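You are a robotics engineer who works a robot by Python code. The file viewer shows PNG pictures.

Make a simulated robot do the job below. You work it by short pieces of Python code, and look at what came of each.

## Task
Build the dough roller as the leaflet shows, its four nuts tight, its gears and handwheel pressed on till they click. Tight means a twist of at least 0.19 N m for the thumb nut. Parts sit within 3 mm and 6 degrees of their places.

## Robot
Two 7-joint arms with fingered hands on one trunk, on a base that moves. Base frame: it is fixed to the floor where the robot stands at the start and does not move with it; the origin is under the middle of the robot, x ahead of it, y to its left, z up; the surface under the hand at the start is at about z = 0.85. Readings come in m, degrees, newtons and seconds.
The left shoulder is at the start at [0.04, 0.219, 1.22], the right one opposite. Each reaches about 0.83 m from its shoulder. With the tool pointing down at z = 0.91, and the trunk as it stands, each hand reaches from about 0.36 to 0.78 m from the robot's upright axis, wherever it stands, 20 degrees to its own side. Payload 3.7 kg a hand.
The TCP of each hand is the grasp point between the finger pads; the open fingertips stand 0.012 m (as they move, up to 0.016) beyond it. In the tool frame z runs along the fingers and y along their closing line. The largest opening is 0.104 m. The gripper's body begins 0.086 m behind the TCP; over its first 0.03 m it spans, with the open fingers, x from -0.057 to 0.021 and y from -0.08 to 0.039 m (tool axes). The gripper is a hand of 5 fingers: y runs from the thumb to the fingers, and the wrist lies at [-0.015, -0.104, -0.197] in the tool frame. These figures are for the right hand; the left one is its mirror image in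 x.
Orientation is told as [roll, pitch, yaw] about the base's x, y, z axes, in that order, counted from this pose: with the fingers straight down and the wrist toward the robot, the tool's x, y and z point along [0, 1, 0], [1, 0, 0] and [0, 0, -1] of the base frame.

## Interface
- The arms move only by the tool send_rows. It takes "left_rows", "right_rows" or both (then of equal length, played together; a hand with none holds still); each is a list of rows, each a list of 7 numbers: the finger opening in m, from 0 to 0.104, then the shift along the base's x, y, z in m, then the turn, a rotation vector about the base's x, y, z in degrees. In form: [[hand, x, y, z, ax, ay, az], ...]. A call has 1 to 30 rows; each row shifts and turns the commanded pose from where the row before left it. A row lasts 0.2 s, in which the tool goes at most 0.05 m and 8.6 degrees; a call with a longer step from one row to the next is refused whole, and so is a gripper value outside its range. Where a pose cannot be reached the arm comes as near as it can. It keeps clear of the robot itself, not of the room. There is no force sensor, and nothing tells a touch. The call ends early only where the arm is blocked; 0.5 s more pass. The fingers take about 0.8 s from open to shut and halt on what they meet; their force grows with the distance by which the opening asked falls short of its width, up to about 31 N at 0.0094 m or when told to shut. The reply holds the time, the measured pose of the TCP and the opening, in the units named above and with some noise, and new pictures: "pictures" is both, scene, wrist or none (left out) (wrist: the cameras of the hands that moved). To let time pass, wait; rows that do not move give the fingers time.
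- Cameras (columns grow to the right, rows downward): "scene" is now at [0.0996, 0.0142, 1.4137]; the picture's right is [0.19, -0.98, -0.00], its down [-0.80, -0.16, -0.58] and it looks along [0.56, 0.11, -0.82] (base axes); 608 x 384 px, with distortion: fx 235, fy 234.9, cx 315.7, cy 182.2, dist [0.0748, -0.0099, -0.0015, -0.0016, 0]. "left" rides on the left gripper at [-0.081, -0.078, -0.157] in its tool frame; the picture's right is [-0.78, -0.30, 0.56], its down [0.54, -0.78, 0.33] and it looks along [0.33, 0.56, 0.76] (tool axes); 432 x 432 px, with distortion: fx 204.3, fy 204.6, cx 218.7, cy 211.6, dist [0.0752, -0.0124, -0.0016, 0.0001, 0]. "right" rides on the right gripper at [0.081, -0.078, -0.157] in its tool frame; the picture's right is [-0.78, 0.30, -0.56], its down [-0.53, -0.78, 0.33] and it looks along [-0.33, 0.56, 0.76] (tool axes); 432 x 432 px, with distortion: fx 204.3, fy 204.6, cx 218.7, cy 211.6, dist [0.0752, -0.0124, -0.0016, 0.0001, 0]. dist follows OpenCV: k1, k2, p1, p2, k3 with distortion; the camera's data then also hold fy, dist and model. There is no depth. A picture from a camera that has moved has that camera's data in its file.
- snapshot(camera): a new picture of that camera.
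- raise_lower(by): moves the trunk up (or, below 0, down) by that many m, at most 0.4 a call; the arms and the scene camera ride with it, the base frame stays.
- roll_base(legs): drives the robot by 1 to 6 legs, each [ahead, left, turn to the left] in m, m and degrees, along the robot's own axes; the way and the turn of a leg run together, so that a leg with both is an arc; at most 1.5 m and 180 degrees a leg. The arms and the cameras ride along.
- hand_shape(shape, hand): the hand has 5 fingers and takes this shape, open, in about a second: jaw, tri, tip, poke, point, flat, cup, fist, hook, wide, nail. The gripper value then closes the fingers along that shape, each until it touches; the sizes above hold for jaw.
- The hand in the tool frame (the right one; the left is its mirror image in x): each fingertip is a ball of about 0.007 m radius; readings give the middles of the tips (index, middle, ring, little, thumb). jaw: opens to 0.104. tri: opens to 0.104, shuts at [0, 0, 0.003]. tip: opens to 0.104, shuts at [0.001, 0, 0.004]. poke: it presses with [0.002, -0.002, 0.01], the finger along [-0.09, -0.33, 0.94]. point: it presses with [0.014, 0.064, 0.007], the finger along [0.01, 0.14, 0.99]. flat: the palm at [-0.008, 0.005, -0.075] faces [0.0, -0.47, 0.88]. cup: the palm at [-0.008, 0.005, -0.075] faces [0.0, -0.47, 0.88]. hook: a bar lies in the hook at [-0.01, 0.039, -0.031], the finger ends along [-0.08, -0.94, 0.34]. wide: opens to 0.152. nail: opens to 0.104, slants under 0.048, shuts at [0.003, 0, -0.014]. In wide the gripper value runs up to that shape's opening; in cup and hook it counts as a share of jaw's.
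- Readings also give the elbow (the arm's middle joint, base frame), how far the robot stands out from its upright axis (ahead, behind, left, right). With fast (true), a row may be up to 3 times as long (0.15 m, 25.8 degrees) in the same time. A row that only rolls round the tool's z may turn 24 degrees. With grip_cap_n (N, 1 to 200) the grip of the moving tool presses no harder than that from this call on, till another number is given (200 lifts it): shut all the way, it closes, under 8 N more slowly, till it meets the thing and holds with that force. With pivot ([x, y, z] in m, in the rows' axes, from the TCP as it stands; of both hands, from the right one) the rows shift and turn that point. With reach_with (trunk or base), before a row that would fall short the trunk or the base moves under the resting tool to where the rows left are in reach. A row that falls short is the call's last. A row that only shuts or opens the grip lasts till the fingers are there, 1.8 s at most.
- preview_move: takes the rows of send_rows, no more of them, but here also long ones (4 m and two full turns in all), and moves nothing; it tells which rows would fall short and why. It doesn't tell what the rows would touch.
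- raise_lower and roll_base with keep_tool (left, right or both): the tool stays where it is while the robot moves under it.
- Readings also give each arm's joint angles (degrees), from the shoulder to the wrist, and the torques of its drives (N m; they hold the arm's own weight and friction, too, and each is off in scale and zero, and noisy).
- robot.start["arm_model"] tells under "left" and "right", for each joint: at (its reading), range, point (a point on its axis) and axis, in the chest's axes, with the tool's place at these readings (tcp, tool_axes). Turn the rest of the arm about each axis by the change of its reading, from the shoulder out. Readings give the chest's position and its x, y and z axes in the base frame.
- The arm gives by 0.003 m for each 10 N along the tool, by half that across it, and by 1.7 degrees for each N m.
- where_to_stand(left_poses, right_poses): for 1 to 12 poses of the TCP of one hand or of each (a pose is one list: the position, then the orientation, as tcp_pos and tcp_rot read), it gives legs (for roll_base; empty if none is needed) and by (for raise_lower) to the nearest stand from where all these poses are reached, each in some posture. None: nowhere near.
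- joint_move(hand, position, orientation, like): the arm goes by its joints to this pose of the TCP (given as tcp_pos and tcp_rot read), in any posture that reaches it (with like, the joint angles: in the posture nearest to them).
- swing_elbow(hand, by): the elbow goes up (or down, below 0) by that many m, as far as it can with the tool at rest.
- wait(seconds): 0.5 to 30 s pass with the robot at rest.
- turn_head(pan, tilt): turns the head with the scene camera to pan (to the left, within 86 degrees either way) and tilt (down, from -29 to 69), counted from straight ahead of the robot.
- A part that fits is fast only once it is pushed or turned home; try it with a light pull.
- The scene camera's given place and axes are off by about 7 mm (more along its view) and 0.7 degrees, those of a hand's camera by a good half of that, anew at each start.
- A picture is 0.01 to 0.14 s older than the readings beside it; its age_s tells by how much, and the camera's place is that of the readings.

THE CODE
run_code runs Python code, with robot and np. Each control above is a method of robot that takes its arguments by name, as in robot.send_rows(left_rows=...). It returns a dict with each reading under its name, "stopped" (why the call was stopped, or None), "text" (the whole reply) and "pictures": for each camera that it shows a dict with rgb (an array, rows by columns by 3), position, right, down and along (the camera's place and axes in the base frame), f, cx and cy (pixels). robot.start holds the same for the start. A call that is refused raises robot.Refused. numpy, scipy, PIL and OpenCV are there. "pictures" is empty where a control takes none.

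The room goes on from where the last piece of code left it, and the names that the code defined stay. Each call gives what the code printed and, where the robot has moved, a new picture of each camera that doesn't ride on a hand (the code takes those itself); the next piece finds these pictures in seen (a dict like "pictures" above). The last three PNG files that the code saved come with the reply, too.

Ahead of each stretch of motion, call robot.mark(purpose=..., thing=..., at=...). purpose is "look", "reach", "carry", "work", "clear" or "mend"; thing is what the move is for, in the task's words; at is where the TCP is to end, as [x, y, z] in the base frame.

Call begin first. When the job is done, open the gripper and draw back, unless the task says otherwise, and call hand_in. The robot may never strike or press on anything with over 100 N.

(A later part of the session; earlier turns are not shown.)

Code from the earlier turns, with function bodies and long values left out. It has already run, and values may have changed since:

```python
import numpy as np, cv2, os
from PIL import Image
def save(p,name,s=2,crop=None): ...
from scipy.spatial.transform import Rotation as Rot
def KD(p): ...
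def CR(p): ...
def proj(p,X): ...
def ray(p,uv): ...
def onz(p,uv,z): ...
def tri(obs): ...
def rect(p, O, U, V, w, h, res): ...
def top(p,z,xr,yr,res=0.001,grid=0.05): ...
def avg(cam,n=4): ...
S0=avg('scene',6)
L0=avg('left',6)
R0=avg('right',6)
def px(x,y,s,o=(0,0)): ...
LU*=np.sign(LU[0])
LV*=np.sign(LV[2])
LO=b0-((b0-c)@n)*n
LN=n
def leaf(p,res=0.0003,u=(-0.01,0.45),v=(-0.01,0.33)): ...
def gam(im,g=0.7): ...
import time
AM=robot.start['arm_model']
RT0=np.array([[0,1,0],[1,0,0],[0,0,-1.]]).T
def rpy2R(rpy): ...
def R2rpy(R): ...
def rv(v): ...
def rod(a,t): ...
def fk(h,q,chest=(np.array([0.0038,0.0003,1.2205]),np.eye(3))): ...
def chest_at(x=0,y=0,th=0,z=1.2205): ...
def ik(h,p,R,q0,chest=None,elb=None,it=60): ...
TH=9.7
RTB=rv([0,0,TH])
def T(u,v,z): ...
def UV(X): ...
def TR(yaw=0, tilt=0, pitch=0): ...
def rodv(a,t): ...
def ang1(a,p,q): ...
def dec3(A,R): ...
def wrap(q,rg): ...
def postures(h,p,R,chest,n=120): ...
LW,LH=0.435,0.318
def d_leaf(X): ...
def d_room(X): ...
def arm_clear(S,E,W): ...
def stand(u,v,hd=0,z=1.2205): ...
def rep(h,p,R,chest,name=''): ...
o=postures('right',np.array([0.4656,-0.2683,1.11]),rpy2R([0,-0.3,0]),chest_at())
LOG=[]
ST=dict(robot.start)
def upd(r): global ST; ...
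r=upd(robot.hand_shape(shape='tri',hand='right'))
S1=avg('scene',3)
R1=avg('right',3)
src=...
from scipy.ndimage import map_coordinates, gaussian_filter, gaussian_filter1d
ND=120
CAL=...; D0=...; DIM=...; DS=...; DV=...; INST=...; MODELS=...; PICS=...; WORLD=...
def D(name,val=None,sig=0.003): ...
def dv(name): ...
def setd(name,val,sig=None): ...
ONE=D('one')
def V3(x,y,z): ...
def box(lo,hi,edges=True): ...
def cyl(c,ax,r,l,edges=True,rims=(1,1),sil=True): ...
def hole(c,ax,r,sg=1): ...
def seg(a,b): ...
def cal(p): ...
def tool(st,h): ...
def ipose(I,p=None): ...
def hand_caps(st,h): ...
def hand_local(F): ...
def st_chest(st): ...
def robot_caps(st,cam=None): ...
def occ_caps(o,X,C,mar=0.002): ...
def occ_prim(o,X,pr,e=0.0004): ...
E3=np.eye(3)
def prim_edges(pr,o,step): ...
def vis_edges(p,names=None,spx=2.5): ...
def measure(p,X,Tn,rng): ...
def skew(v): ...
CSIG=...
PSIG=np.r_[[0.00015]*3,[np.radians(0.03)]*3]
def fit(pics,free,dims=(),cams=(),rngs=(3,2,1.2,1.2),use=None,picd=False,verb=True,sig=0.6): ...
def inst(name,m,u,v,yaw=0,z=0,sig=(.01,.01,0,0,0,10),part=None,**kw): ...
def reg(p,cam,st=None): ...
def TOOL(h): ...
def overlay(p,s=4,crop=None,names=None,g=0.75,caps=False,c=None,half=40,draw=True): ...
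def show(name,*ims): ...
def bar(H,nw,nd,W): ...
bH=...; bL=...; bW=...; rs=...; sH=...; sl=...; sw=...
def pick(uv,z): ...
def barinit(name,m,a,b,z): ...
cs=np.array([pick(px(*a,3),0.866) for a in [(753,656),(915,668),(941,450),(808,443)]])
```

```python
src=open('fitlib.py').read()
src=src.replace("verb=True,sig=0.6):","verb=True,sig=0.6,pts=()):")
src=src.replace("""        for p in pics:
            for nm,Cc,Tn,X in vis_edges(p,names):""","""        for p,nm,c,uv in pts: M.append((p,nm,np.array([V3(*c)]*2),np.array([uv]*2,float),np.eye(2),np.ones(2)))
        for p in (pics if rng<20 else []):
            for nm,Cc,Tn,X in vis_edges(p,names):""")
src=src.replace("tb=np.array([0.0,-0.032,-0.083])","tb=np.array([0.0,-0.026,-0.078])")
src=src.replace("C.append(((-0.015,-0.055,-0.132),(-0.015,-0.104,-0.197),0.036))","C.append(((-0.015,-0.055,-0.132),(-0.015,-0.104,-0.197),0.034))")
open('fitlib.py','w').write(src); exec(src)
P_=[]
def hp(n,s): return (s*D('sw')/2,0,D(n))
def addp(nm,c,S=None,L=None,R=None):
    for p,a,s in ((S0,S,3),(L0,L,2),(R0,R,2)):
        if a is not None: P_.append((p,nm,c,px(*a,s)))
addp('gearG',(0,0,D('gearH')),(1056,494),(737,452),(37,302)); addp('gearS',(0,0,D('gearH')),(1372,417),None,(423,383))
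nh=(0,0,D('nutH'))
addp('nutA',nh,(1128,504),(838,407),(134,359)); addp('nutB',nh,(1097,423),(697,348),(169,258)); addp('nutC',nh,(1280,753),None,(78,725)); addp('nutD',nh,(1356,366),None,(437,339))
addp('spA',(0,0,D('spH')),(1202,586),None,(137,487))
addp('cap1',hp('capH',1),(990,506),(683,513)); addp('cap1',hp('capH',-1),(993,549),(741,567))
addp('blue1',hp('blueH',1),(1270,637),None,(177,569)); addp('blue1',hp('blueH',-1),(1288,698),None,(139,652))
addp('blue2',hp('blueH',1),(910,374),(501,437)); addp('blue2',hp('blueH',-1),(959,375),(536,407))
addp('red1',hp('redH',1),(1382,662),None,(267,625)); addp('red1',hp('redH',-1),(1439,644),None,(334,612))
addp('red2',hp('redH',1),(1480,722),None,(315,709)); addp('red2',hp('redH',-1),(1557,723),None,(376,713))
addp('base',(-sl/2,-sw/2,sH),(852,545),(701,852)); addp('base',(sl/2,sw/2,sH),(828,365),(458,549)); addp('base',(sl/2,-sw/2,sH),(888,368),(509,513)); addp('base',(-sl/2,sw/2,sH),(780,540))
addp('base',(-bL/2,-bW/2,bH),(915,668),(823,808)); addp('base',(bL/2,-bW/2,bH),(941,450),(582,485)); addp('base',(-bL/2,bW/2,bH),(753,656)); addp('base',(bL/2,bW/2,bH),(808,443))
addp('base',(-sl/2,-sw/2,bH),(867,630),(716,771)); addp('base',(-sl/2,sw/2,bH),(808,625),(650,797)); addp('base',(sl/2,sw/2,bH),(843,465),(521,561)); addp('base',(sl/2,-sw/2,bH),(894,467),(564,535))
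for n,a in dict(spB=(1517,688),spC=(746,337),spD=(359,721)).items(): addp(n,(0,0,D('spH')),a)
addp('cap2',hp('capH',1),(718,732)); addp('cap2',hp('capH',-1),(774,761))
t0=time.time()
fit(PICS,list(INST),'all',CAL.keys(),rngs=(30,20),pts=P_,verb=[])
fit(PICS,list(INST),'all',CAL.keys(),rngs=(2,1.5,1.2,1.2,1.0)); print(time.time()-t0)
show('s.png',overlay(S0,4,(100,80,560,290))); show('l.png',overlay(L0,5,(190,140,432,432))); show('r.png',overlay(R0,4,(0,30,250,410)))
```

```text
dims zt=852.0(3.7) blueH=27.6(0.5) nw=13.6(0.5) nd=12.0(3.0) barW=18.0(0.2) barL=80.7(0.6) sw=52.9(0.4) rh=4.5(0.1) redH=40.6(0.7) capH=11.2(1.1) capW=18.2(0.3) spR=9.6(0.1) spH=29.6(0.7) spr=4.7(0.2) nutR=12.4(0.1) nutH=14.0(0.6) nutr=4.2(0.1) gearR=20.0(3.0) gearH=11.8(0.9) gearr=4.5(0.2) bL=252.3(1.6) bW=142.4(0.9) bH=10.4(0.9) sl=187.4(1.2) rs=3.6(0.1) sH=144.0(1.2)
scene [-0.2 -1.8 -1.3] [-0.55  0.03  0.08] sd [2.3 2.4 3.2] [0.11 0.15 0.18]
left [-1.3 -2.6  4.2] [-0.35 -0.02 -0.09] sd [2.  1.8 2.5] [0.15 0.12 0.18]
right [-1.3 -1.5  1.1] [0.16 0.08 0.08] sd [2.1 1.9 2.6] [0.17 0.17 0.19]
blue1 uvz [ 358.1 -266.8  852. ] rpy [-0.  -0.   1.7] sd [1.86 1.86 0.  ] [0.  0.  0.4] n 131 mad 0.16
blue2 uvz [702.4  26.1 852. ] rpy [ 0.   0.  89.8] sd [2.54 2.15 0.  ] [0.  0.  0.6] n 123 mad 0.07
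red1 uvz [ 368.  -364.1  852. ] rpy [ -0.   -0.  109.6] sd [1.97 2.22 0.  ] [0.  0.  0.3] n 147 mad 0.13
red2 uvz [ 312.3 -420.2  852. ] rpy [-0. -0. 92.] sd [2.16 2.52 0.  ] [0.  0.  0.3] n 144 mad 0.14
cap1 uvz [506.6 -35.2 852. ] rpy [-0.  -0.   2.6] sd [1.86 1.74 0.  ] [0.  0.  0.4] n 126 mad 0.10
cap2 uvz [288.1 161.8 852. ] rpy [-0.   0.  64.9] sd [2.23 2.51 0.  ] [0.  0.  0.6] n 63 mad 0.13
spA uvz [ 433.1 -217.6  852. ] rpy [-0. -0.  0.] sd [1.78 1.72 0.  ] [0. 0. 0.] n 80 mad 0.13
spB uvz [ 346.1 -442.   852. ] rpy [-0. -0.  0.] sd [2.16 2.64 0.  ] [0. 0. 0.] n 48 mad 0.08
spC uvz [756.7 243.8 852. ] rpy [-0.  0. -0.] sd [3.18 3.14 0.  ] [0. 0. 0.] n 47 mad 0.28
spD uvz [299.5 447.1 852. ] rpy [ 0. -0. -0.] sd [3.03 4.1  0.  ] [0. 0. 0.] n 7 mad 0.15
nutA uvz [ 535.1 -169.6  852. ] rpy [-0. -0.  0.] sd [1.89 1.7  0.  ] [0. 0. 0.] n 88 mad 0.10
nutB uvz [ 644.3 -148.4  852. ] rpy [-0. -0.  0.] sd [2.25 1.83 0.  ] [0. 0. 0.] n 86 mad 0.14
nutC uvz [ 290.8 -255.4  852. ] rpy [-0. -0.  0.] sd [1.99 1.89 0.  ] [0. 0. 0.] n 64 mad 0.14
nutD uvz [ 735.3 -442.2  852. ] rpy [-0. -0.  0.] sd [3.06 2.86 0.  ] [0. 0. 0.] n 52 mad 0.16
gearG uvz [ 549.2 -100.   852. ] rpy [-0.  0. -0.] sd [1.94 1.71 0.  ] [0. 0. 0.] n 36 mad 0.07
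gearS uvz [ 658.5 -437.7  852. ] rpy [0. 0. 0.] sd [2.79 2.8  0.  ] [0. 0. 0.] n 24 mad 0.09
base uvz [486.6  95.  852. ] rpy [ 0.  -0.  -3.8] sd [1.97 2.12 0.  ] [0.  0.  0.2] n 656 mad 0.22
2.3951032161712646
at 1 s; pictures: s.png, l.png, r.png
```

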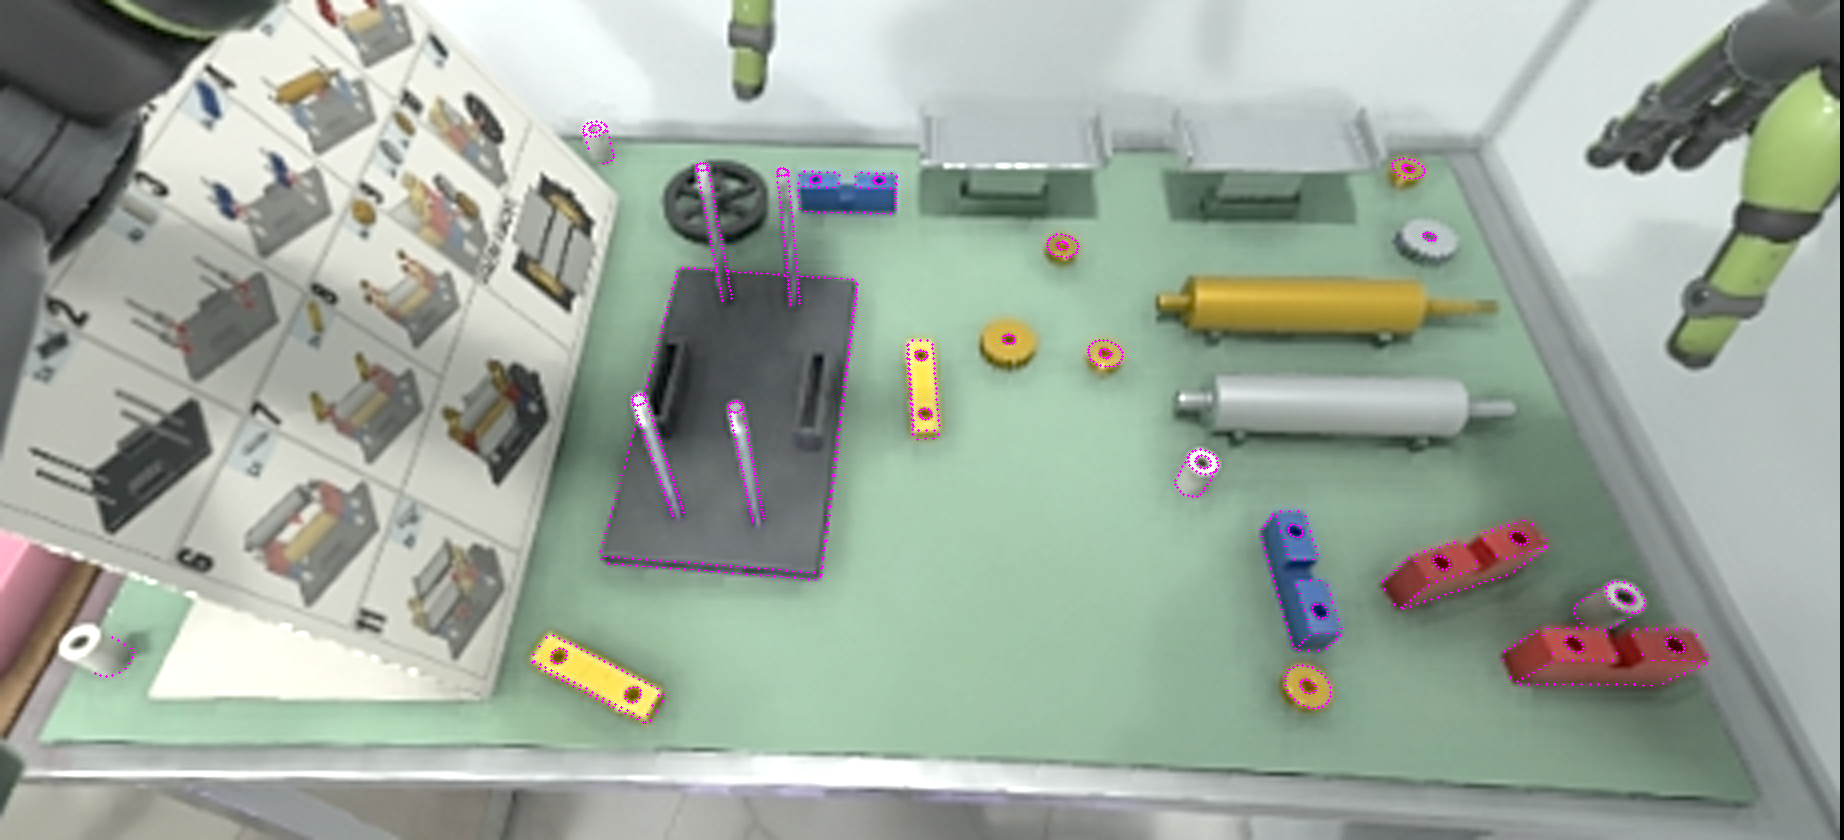

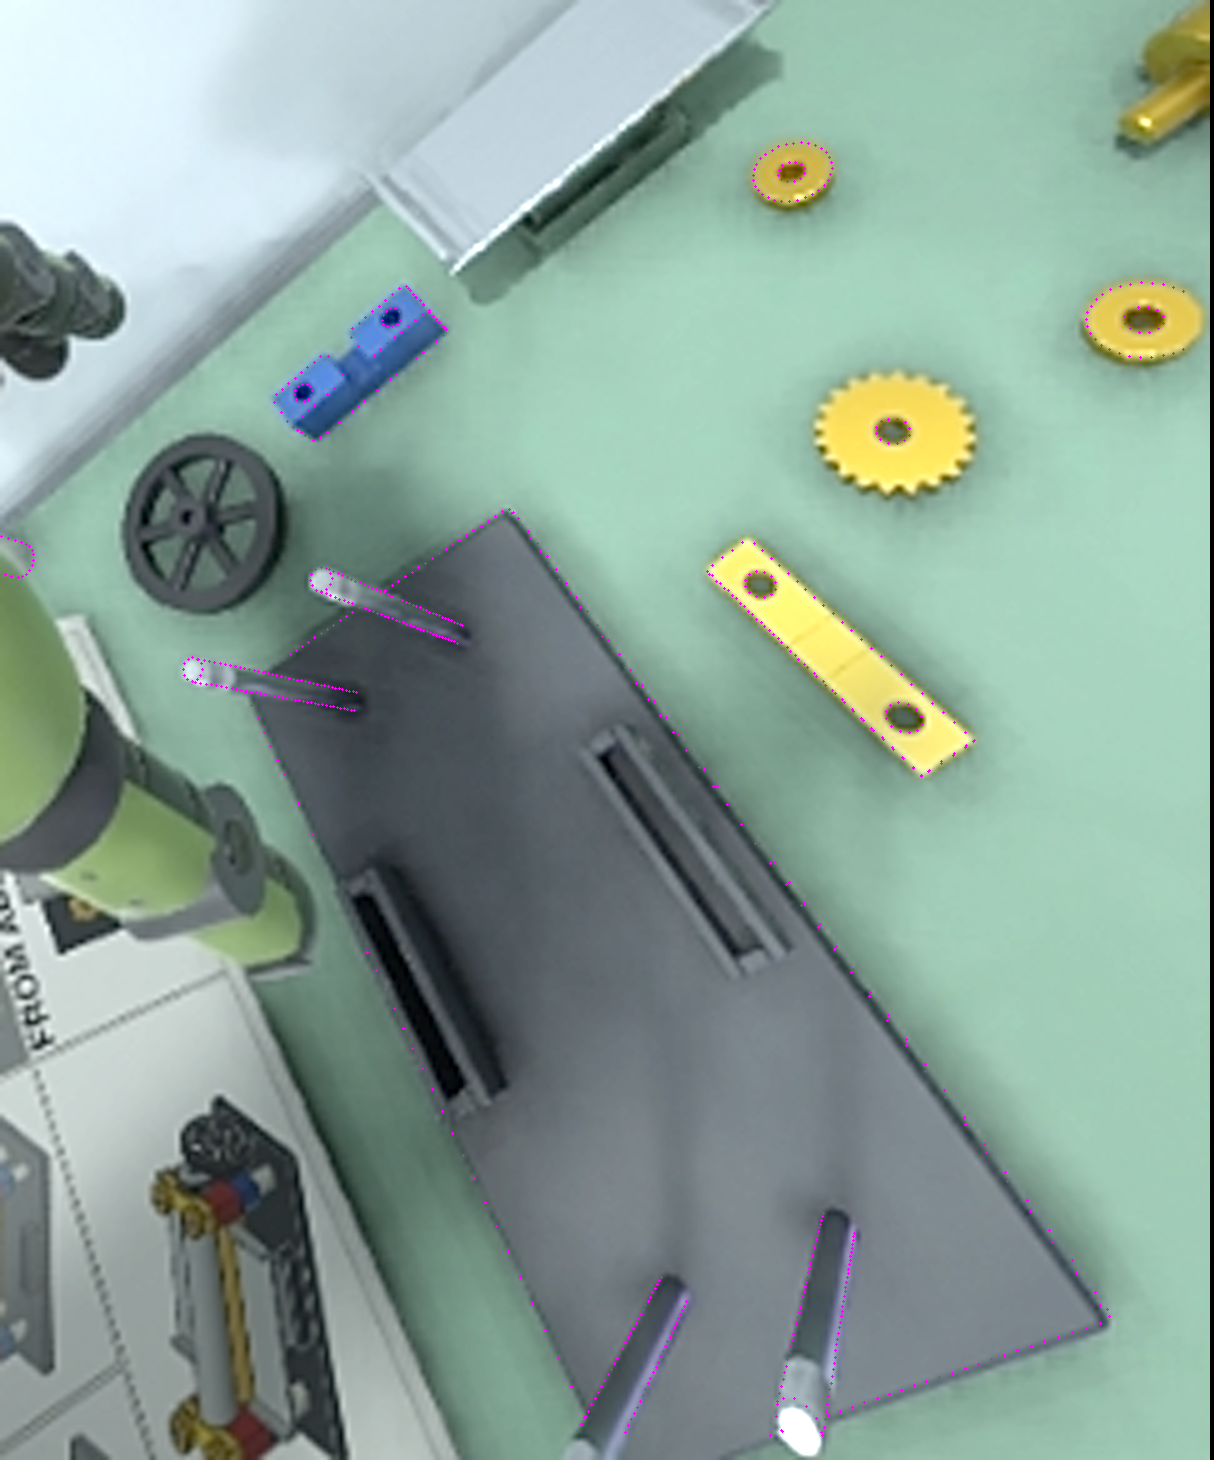

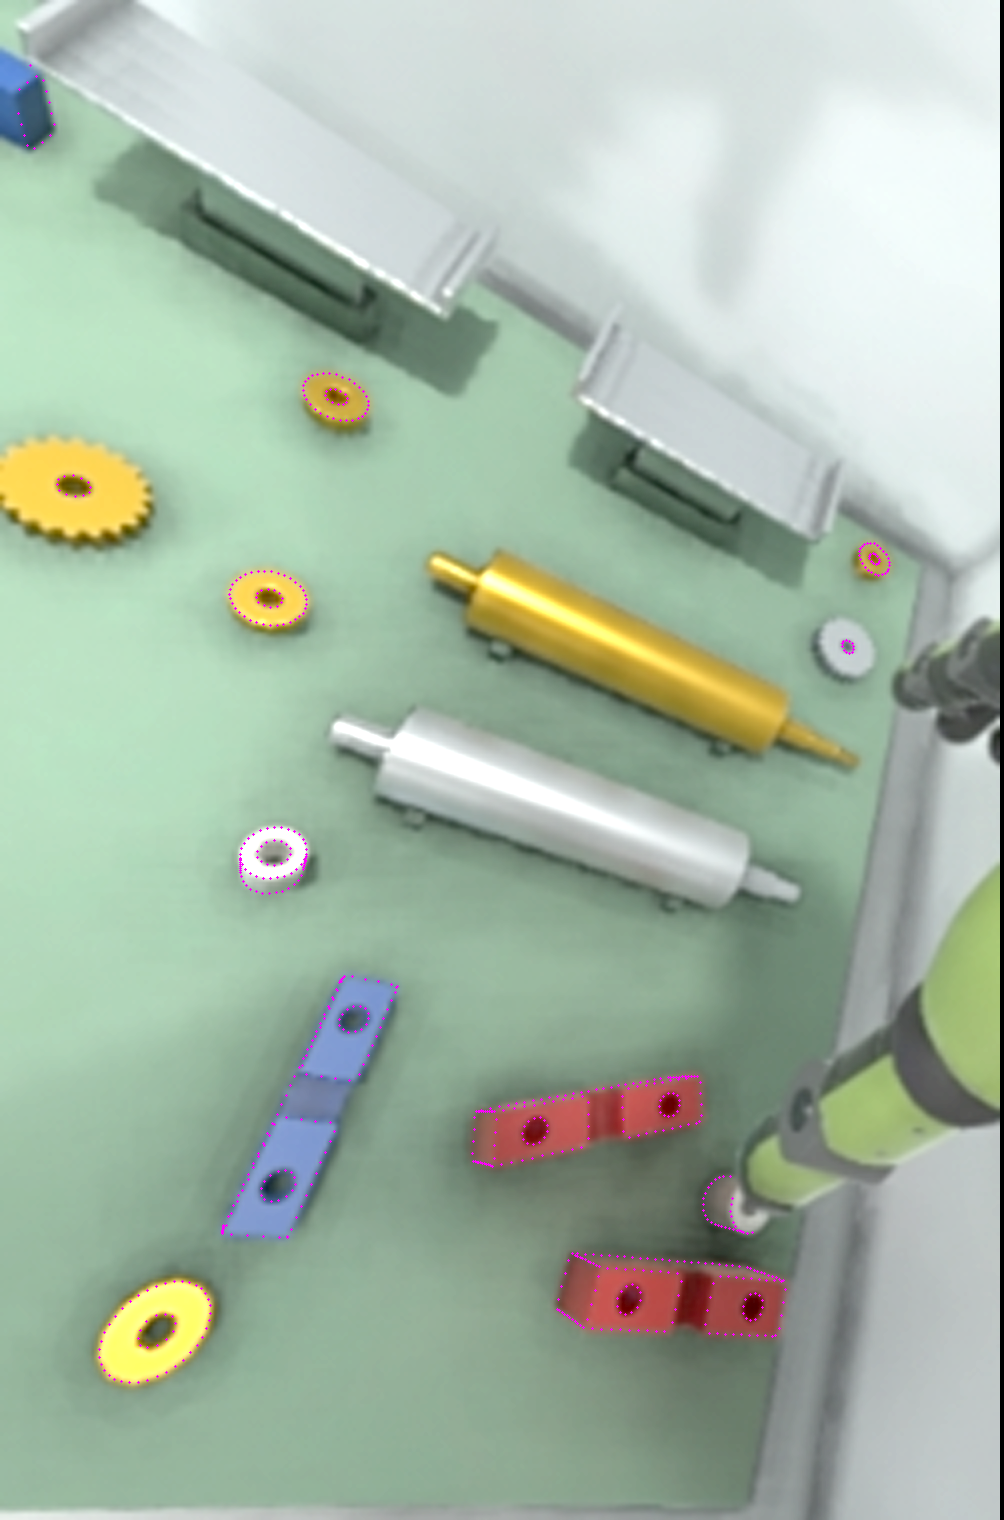

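```python
S0c,L0c,R0c=cal(S0),cal(L0),cal(R0)
def tr3(name,**k):
    obs=[]
    if 'S' in k: obs.append((S0c,px(*k['S'],9,(320,90))))
    if 'S3' in k: obs.append((S0c,px(*k['S3'],3)))
    if 'L' in k: obs.append((L0c,px(*k['L'],8,(250,20))))
    if 'L5' in k: obs.append((L0c,px(*k['L5'],5,(190,200))))
    if 'R' in k: obs.append((R0c,px(*k['R'],7,(0,10))))
    if 'R5' in k: obs.append((R0c,px(*k['R5'],5,(0,100))))
    X,e=tri(obs); print(name,(UV(X)*1e3).round(1),e)
tr3('tray1 FL bottom',S=(97,277),L=(243,1395),R=(48,240))
tr3('tray1 FR bottom',S=(505,287),L=(757,965),R=(778,690))
tr3('tray1 FR liptop',L=(757,922),R=(785,655))
tr3('tray1 BR liptop',L=(565,812),R=(862,545))
tr3('tray1 BL liptop',L=(100,1232),R=(212,82))
tr3('tray2 FL bottom',S=(690,290),L=(1025,755),R=(1012,830))
tr3('tray2 FL liptop',L=(1025,695),R=(1018,798))
tr3('tray2 FR bottom',S=(1118,292),R=(1432,1085))
tr3('gold short end',S3=(1170,467),R5=(540,353),L=(1335,1165))
tr3('gold long end',S3=(1422,469),R5=(1070,600))
tr3('silver short end',S3=(1185,542),R5=(420,563))
tr3('silver long end',S3=(1435,547),R5=(997,767))
tr3('wheel hub',S3=(836,381),L5=(186,216))
tr3('sockR far',S3=(913,507),L5=(603,448)); tr3('sockR near',S3=(906,562),L5=(748,655))
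show('a.png',overlay(S0,14,(375,135,485,200),draw=False)); show('b.png',overlay(R0,14,(160,180,230,270),draw=False),overlay(L0,14,(205,220,275,300),draw=False)); show('c.png',overlay(L0,16,(290,375,375,432),draw=False),overlay(S0,16,(255,112,300,160),draw=False))
```

```text
tray1 FL bottom [676.7 -33.2 919.7] [array([-0.4,  0.2]), array([ 0.5, -0.7]), array([-0.3, -0.3])]
tray1 FR bottom [ 678.1 -175.3  915.8] [array([0. , 0.2]), array([-0.1, -0.4]), array([-0.3, -0.1])]
tray1 FR liptop [ 677.  -176.1  930. ] [array([0. , 0.2]), array([ 0.1, -0.1])]
tray1 BR liptop [ 735.9 -176.5  925.3] [array([0.4, 1.5]), array([ 1.1, -1. ])]
tray1 BL liptop [738.4 -33.5 926.9] [array([0.1, 0.4]), array([ 0.4, -0.3])]
tray2 FL bottom [ 676.8 -236.9  915.7] [array([-0.3,  0.2]), array([ 0.2, -1.7]), array([-0.7,  0.5])]
tray2 FL liptop [ 676.8 -236.1  930.2] [array([0. , 0.1]), array([ 0.1, -0. ])]
tray2 FR bottom [ 678.3 -380.5  914.4] [array([-0., -0.]), array([-0. ,  0.1])]
gold short end [ 581.5 -214.5  870.1] [array([-0.4, -0.1]), array([0.6, 0. ]), array([0.4, 0.2])]
gold long end [ 576.7 -454.   875.2] [array([-0.1, -0.1]), array([0.1, 0.1])]
silver short end [ 487.7 -214.4  871.9] [array([-0.1, -0.2]), array([0.1, 0.4])]
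silver long end [ 489.3 -439.1  867.5] [array([-0.3, -0.1]), array([0.2, 0.3])]
wheel hub [696.3 136.  873.3] [array([-0.1, -0. ]), array([ 0.1, -0. ])]
sockR far [515.3  41.6 882.4] [array([-0.2, -0. ]), array([ 0.2, -0.1])]
sockR near [450.1  44.6 885.6] [array([-0.2, -0. ]), array([ 0.4, -0.2])]
at 1 s; pictures: a.png, b.png
```

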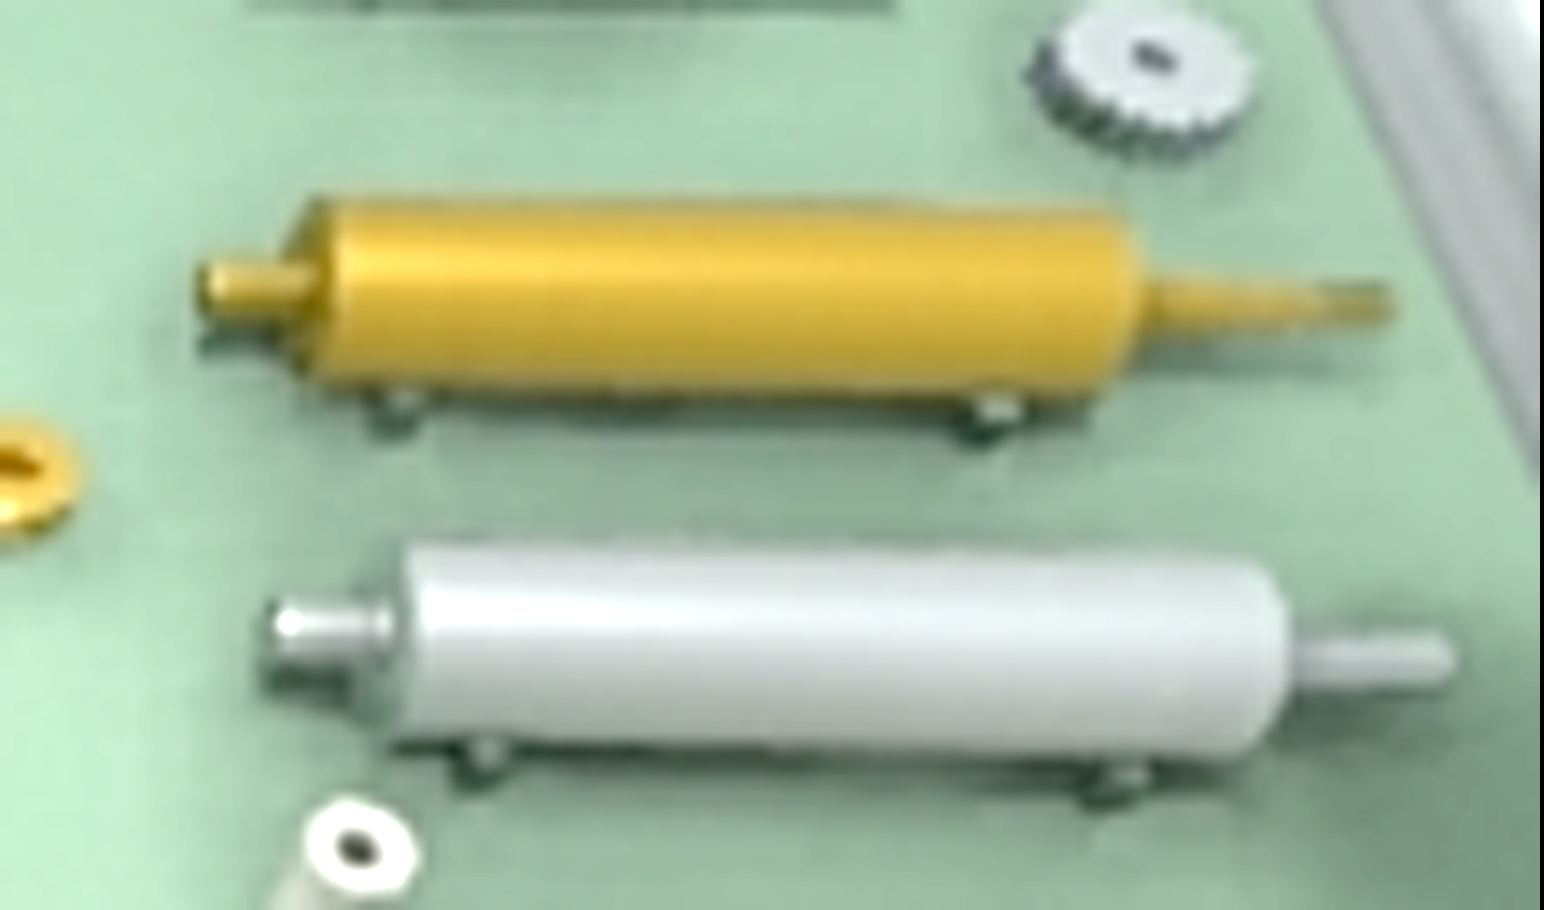

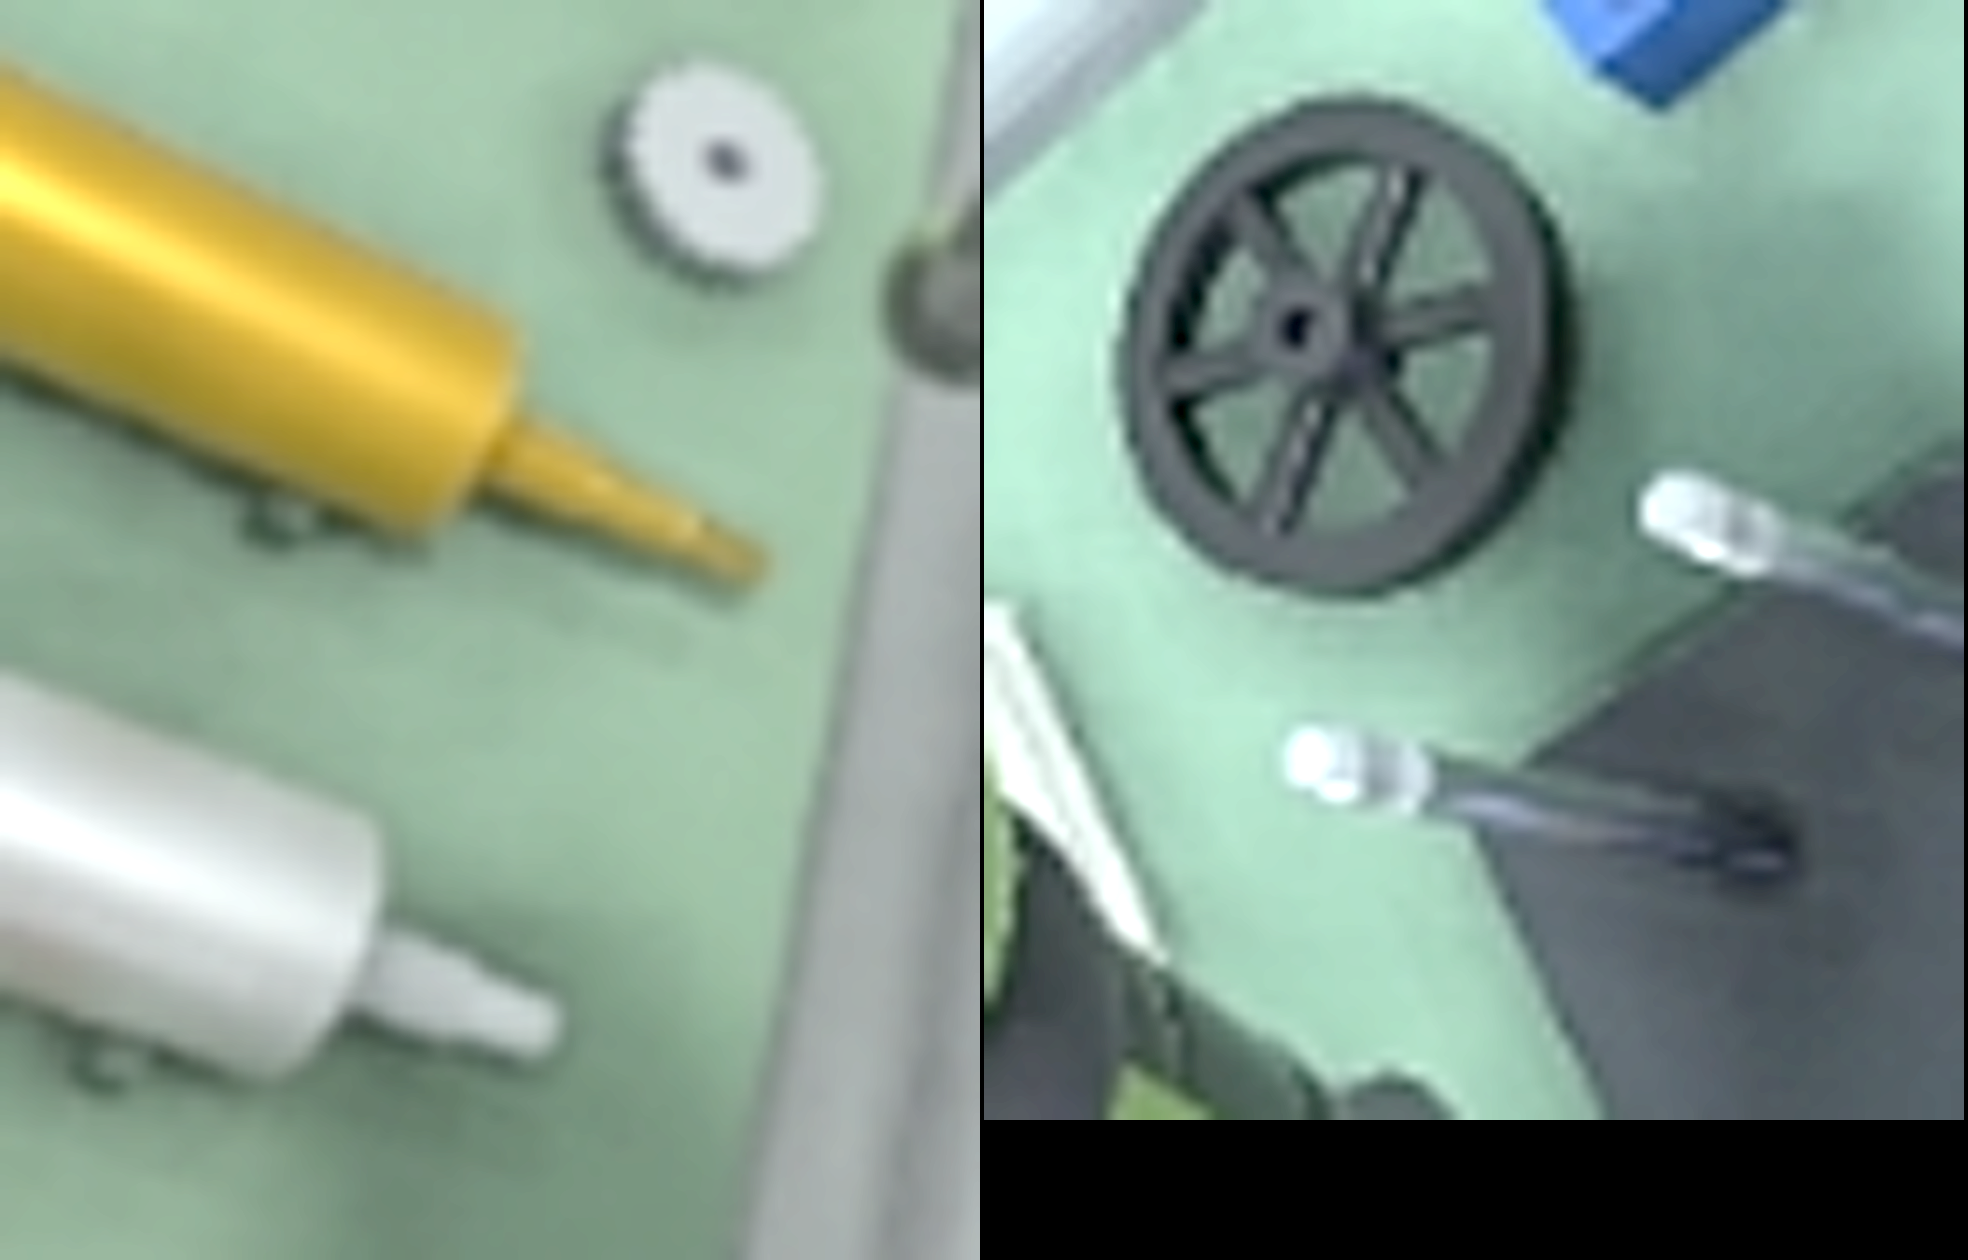

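```python
rR,rL,aR,aS,aL=D('rR',0.018),D('rL',0.165),D('aR',0.006),D('aS',0.022),D('aL',0.021)
gR,gL,wR,wL,gLs=D('gR',0.0042),D('gL',0.016),D('wR',0.0035),D('wL',0.016),D('gLs',0.016)
# roller: local x points to the gear end, origin at the middle of the body
body=[cyl((-rL/2,0,0),0,rR,rL),cyl((-rL/2-aS,0,0),0,aR,aS,rims=(1,0)),cyl((rL/2,0,0),0,aR,aL,rims=(0,0))]
MODELS['gold']=body+[cyl((rL/2+aL,0,0),0,gR,gL,rims=(0,0)),cyl((rL/2+aL+gL,0,0),0,wR,wL,rims=(0,1))]
MODELS['silver']=body+[cyl((rL/2+aL,0,0),0,gR,gLs,rims=(0,1))]
inst('gold','gold',0.580,-0.319,-90.5,z=0.019,sig=(.01,.01,.003,0,0,5)); inst('silver','silver',0.488,-0.319,-90,z=0.019,sig=(.01,.01,.003,0,0,5))
tL,tW,tT,lH,lT=D('tL',0.143),D('tW',0.060),D('tT',0.003),D('lH',0.012),D('lT',0.004); tabL,tabT,tabH=D('tabL',0.060),D('tabT',0.004),D('tabH',0.06)
# tray: origin at the middle of the plate's top, local x along its length
m=[box((-tL/2,-tW/2,-tT),(tL/2,tW/2,0),False),box((-tL/2,-tW/2,0),(-tL/2+lT,tW/2,lH),False),box((tL/2-lT,-tW/2,0),(tL/2,tW/2,lH),False),box((-tabL/2,-tabT/2,-tabH),(tabL/2,tabT/2,-tT),False)]
for s in (1,-1):
    m+=[seg((-tL/2,s*tW/2,-tT),(tL/2,s*tW/2,-tT)),seg((s*tL/2,-tW/2,-tT),(s*tL/2,tW/2,-tT)),seg((s*tL/2,-tW/2,lH),(s*tL/2,tW/2,lH)),seg((s*(tL/2-lT),-tW/2,lH),(s*(tL/2-lT),tW/2,lH)),seg((s*(tL/2-lT),-tW/2,0),(s*(tL/2-lT),tW/2,0))]
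MODELS['tray']=m
inst('tray1','tray',0.707,-0.105,90,z=0.066,sig=(.01,.01,.005,1,1,5)); inst('tray2','tray',0.707,-0.308,90,z=0.066,sig=(.01,.01,.005,1,1,5))
MODELS['wheel']=[cyl((0,0,0),2,D('whR',0.044),D('whH',0.010)),hole((0,0,D('whH')),2,D('whr',0.035)),cyl((0,0,D('whH')),2,D('hubR',0.009),D('hubH',0.011),rims=(0,1),sil=False),hole((0,0,D('whH')+D('hubH')),2,D('hubr',0.0035))]
inst('wheel','wheel',0.696,0.136,sig=(.01,.01,0,0,0,0))
kY,kL,kW,kH,kl,kw=D('kY',0.054),D('kL',0.076),D('kW',0.018),D('kH',0.032),D('kl',0.065),D('kw',0.008)
m=MODELS['base'][:1]+[cyl((a*sl/2,b*sw/2,bH),2,rs,sH-bH-D('tipL',0.006),rims=(0,0)) for a in (1,-1) for b in (1,-1)]+[cyl((a*sl/2,b*sw/2,sH-D('tipL')),2,D('tipR',0.003),D('tipL'),rims=(0,1),sil=False) for a in (1,-1) for b in (1,-1)]
for s in (1,-1):
    m+=[box((-kL/2,s*kY-kW/2,bH),(kL/2,s*kY+kW/2,kH))]+[seg((-kl/2,s*kY+t*kw/2,kH),(kl/2,s*kY+t*kw/2,kH)) for t in (1,-1)]+[seg((t*kl/2,s*kY-kw/2,kH),(t*kl/2,s*kY+kw/2,kH)) for t in (1,-1)]
MODELS['base']=m; setd('tipL',0.006,0)
for nm,a in (('FR',(1615,840)),('FL',(333,795)),('BR',(1385,356)),('B1',(780,347)),('B2',(960,349))): print(nm,UV(onz(S0c,px(*a,3),0.852)))
for nm,a in (('tFR',(1690,875)),('tBR',(1412,348)),('tF',(900,835))): print(nm,UV(onz(S0c,px(*a,3),0.85)))
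mU,mV=D('mU',0.515,.01),D('mV',0.97,.01)
def longseg(a,b,n=4): a=V3(*a);b=V3(*b); return [dict(k='seg',a=a+(b-a)*i/n,b=a+(b-a)*(i+1)/n,edges=True) for i in range(n)]
MODELS['mat']=longseg((-mU/2,-mV/2,0),(-mU/2,mV/2,0))+longseg((mU/2,-mV/2,0),(mU/2,mV/4,0))+longseg((-mU/2,-mV/2,0),(mU/2,-mV/2,0),3)
inst('mat','mat',0.508,0.0,0,sig=(.01,.01,0,0,0,2))
for p in PICS: p['inst']=list(WORLD.values())
fit(PICS,['gold','silver','tray1','tray2','wheel','mat'],['mU','mV'],rngs=(4,3,2),verb=[])
fit(PICS,list(INST),'all',CAL.keys(),rngs=(2,1.5,1.2,1.2,1.0))
show('s.png',overlay(S0,4,(100,80,560,290))); show('l.png',overlay(L0,4,(190,10,432,432)),overlay(R0,4,(0,10,250,420)))
```

```text
FR [ 0.2432 -0.4804  0.852 ]
FL [0.2537 0.462  0.852 ]
BR [ 0.7679 -0.4904  0.852 ]
B1 [0.7754 0.2136 0.852 ]
B2 [ 0.7782 -0.0008  0.852 ]
tFR [ 0.2229 -0.5195  0.85  ]
tBR [ 0.7837 -0.526   0.85  ]
tF [0.2268 0.0372 0.85  ]
dims zt=852.3(3.2) blueH=27.7(0.5) nw=13.6(0.5) nd=12.0(3.0) barW=18.0(0.2) barL=80.7(0.5) sw=52.9(0.3) rh=4.5(0.1) redH=40.7(0.6) capH=11.3(1.0) capW=18.2(0.3) spR=9.6(0.1) spH=29.7(0.6) spr=4.7(0.2) nutR=12.4(0.1) nutH=14.2(0.5) nutr=4.2(0.1) gearR=20.0(3.0) gearH=11.9(0.8) gearr=4.5(0.2) bL=252.2(1.3) bW=142.4(0.8) bH=10.1(0.8) sl=187.6(1.0) rs=3.6(0.1) sH=144.9(1.0) rR=20.0(0.1) rL=160.9(0.9) aR=6.1(0.2) aS=22.1(0.3) aL=23.2(1.9) gR=4.3(0.5) gL=18.1(2.4) wR=4.4(0.8) wL=18.1(2.4) gLs=16.1(2.0) tL=145.1(0.8) tW=60.0(2.9) tT=2.1(1.1) lH=13.0(0.9) lT=3.5(0.2) tabL=60.0(3.0) tabT=4.0(3.0) tabH=60.0(3.0) whR=44.4(0.3) whH=11.6(0.7) whr=34.3(0.3) hubR=10.6(0.5) hubH=8.7(0.7) hubr=3.1(0.5) kY=52.8(0.3) kL=73.6(0.7) kW=18.1(0.3) kH=34.7(0.8) kl=65.1(1.4) kw=9.8(0.4) tipR=3.0(0.2) mU=524.6(2.6) mV=970.2(9.0)
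scene [ 0.4 -1.7 -1.4] [-0.53  0.03  0.07] sd [2.1 2.1 3. ] [0.07 0.13 0.17]
left [-1.3 -2.6  3.9] [-0.32  0.   -0.14] sd [1.9 1.7 2.4] [0.14 0.1  0.17]
right [-1.5 -1.3  0.6] [0.2  0.18 0.05] sd [1.9 1.7 2.4] [0.14 0.11 0.17]
blue1 uvz [ 358.1 -267.2  852.3] rpy [-0.  -0.   1.7] sd [1.73 1.66 0.  ] [0.  0.  0.4] n 131 mad 0.14
blue2 uvz [702.3  25.7 852.3] rpy [ 0.   0.  89.8] sd [2.12 1.94 0.  ] [0.  0.  0.6] n 123 mad 0.07
red1 uvz [ 367.9 -364.3  852.3] rpy [ -0.   -0.  109.6] sd [1.84 1.9  0.  ] [0.  0.  0.3] n 147 mad 0.14
red2 uvz [ 312.3 -420.5  852.3] rpy [-0.  -0.  92.1] sd [2.02 2.13 0.  ] [0.  0.  0.3] n 144 mad 0.14
cap1 uvz [506.5 -35.6 852.3] rpy [-0.  -0.   2.6] sd [1.67 1.59 0.  ] [0.  0.  0.4] n 126 mad 0.10
cap2 uvz [288.1 161.2 852.3] rpy [-0.   0.  64.9] sd [2.1  2.23 0.  ] [0.  0.  0.6] n 63 mad 0.14
spA uvz [ 433.  -217.9  852.3] rpy [-0. -0.  0.] sd [1.64 1.55 0.  ] [0. 0. 0.] n 80 mad 0.14
spB uvz [ 346.1 -442.3  852.3] rpy [-0. -0.  0.] sd [2.03 2.21 0.  ] [0. 0. 0.] n 48 mad 0.08
spC uvz [756.5 243.3 852.3] rpy [-0.  0. -0.] sd [2.73 2.72 0.  ] [0. 0. 0.] n 46 mad 0.27
spD uvz [299.3 446.4 852.3] rpy [ 0. -0. -0.] sd [2.89 3.46 0.  ] [0. 0. 0.] n 7 mad 0.15
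nutA uvz [ 535.  -169.9  852.3] rpy [-0. -0.  0.] sd [1.67 1.54 0.  ] [0. 0. 0.] n 88 mad 0.09
nutB uvz [ 644.1 -148.7  852.3] rpy [-0. -0.  0.] sd [1.89 1.66 0.  ] [0. 0. 0.] n 86 mad 0.15
nutC uvz [ 290.8 -255.7  852.3] rpy [-0. -0.  0.] sd [1.84 1.71 0.  ] [0. 0. 0.] n 64 mad 0.15
nutD uvz [ 735.5 -442.6  852.3] rpy [-0. -0.  0.] sd [2.54 2.41 0.  ] [0. 0. 0.] n 52 mad 0.17
gearG uvz [ 549.  -100.4  852.3] rpy [-0.  0. -0.] sd [1.71 1.57 0.  ] [0. 0. 0.] n 36 mad 0.07
gearS uvz [ 658.7 -438.   852.3] rpy [0. 0. 0.] sd [2.41 2.36 0.  ] [0. 0. 0.] n 24 mad 0.10
base uvz [486.6  94.6 852.3] rpy [-0.  -0.  -3.8] sd [1.8  1.89 0.  ] [0.  0.  0.2] n 844 mad 0.20
gold uvz [ 579.6 -316.   872.1] rpy [  0.    0.  -90.7] sd [1.88 1.8  0.72] [0.  0.  0.3] n 226 mad 0.16
silver uvz [ 489.1 -315.8  870.8] rpy [ -0.   -0.  -90.5] sd [1.76 1.75 0.77] [0.  0.  0.2] n 209 mad 0.16
tray1 uvz [ 707.8 -104.9  917.2] rpy [ 0.6 -0.1 89.6] sd [2.45 1.76 1.07] [0.3 0.7 0.3] n 181 mad 0.12
tray2 uvz [ 705.8 -307.1  917.2] rpy [ 0.2 -0.  89.8] sd [2.56 1.95 1.1 ] [0.4 0.8 0.5] n 142 mad 0.14
wheel uvz [696.9 136.1 852.3] rpy [ 0. -0. -0.] sd [2.27 2.22 0.  ] [0. 0. 0.] n 252 mad 0.11
mat uvz [511.6  -0.4 852.3] rpy [ 0.   0.  -0.6] sd [1.71 4.84 0.  ] [0.  0.  0.2] n 368 mad 0.11
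at 1 s; pictures: s.png, l.png
```

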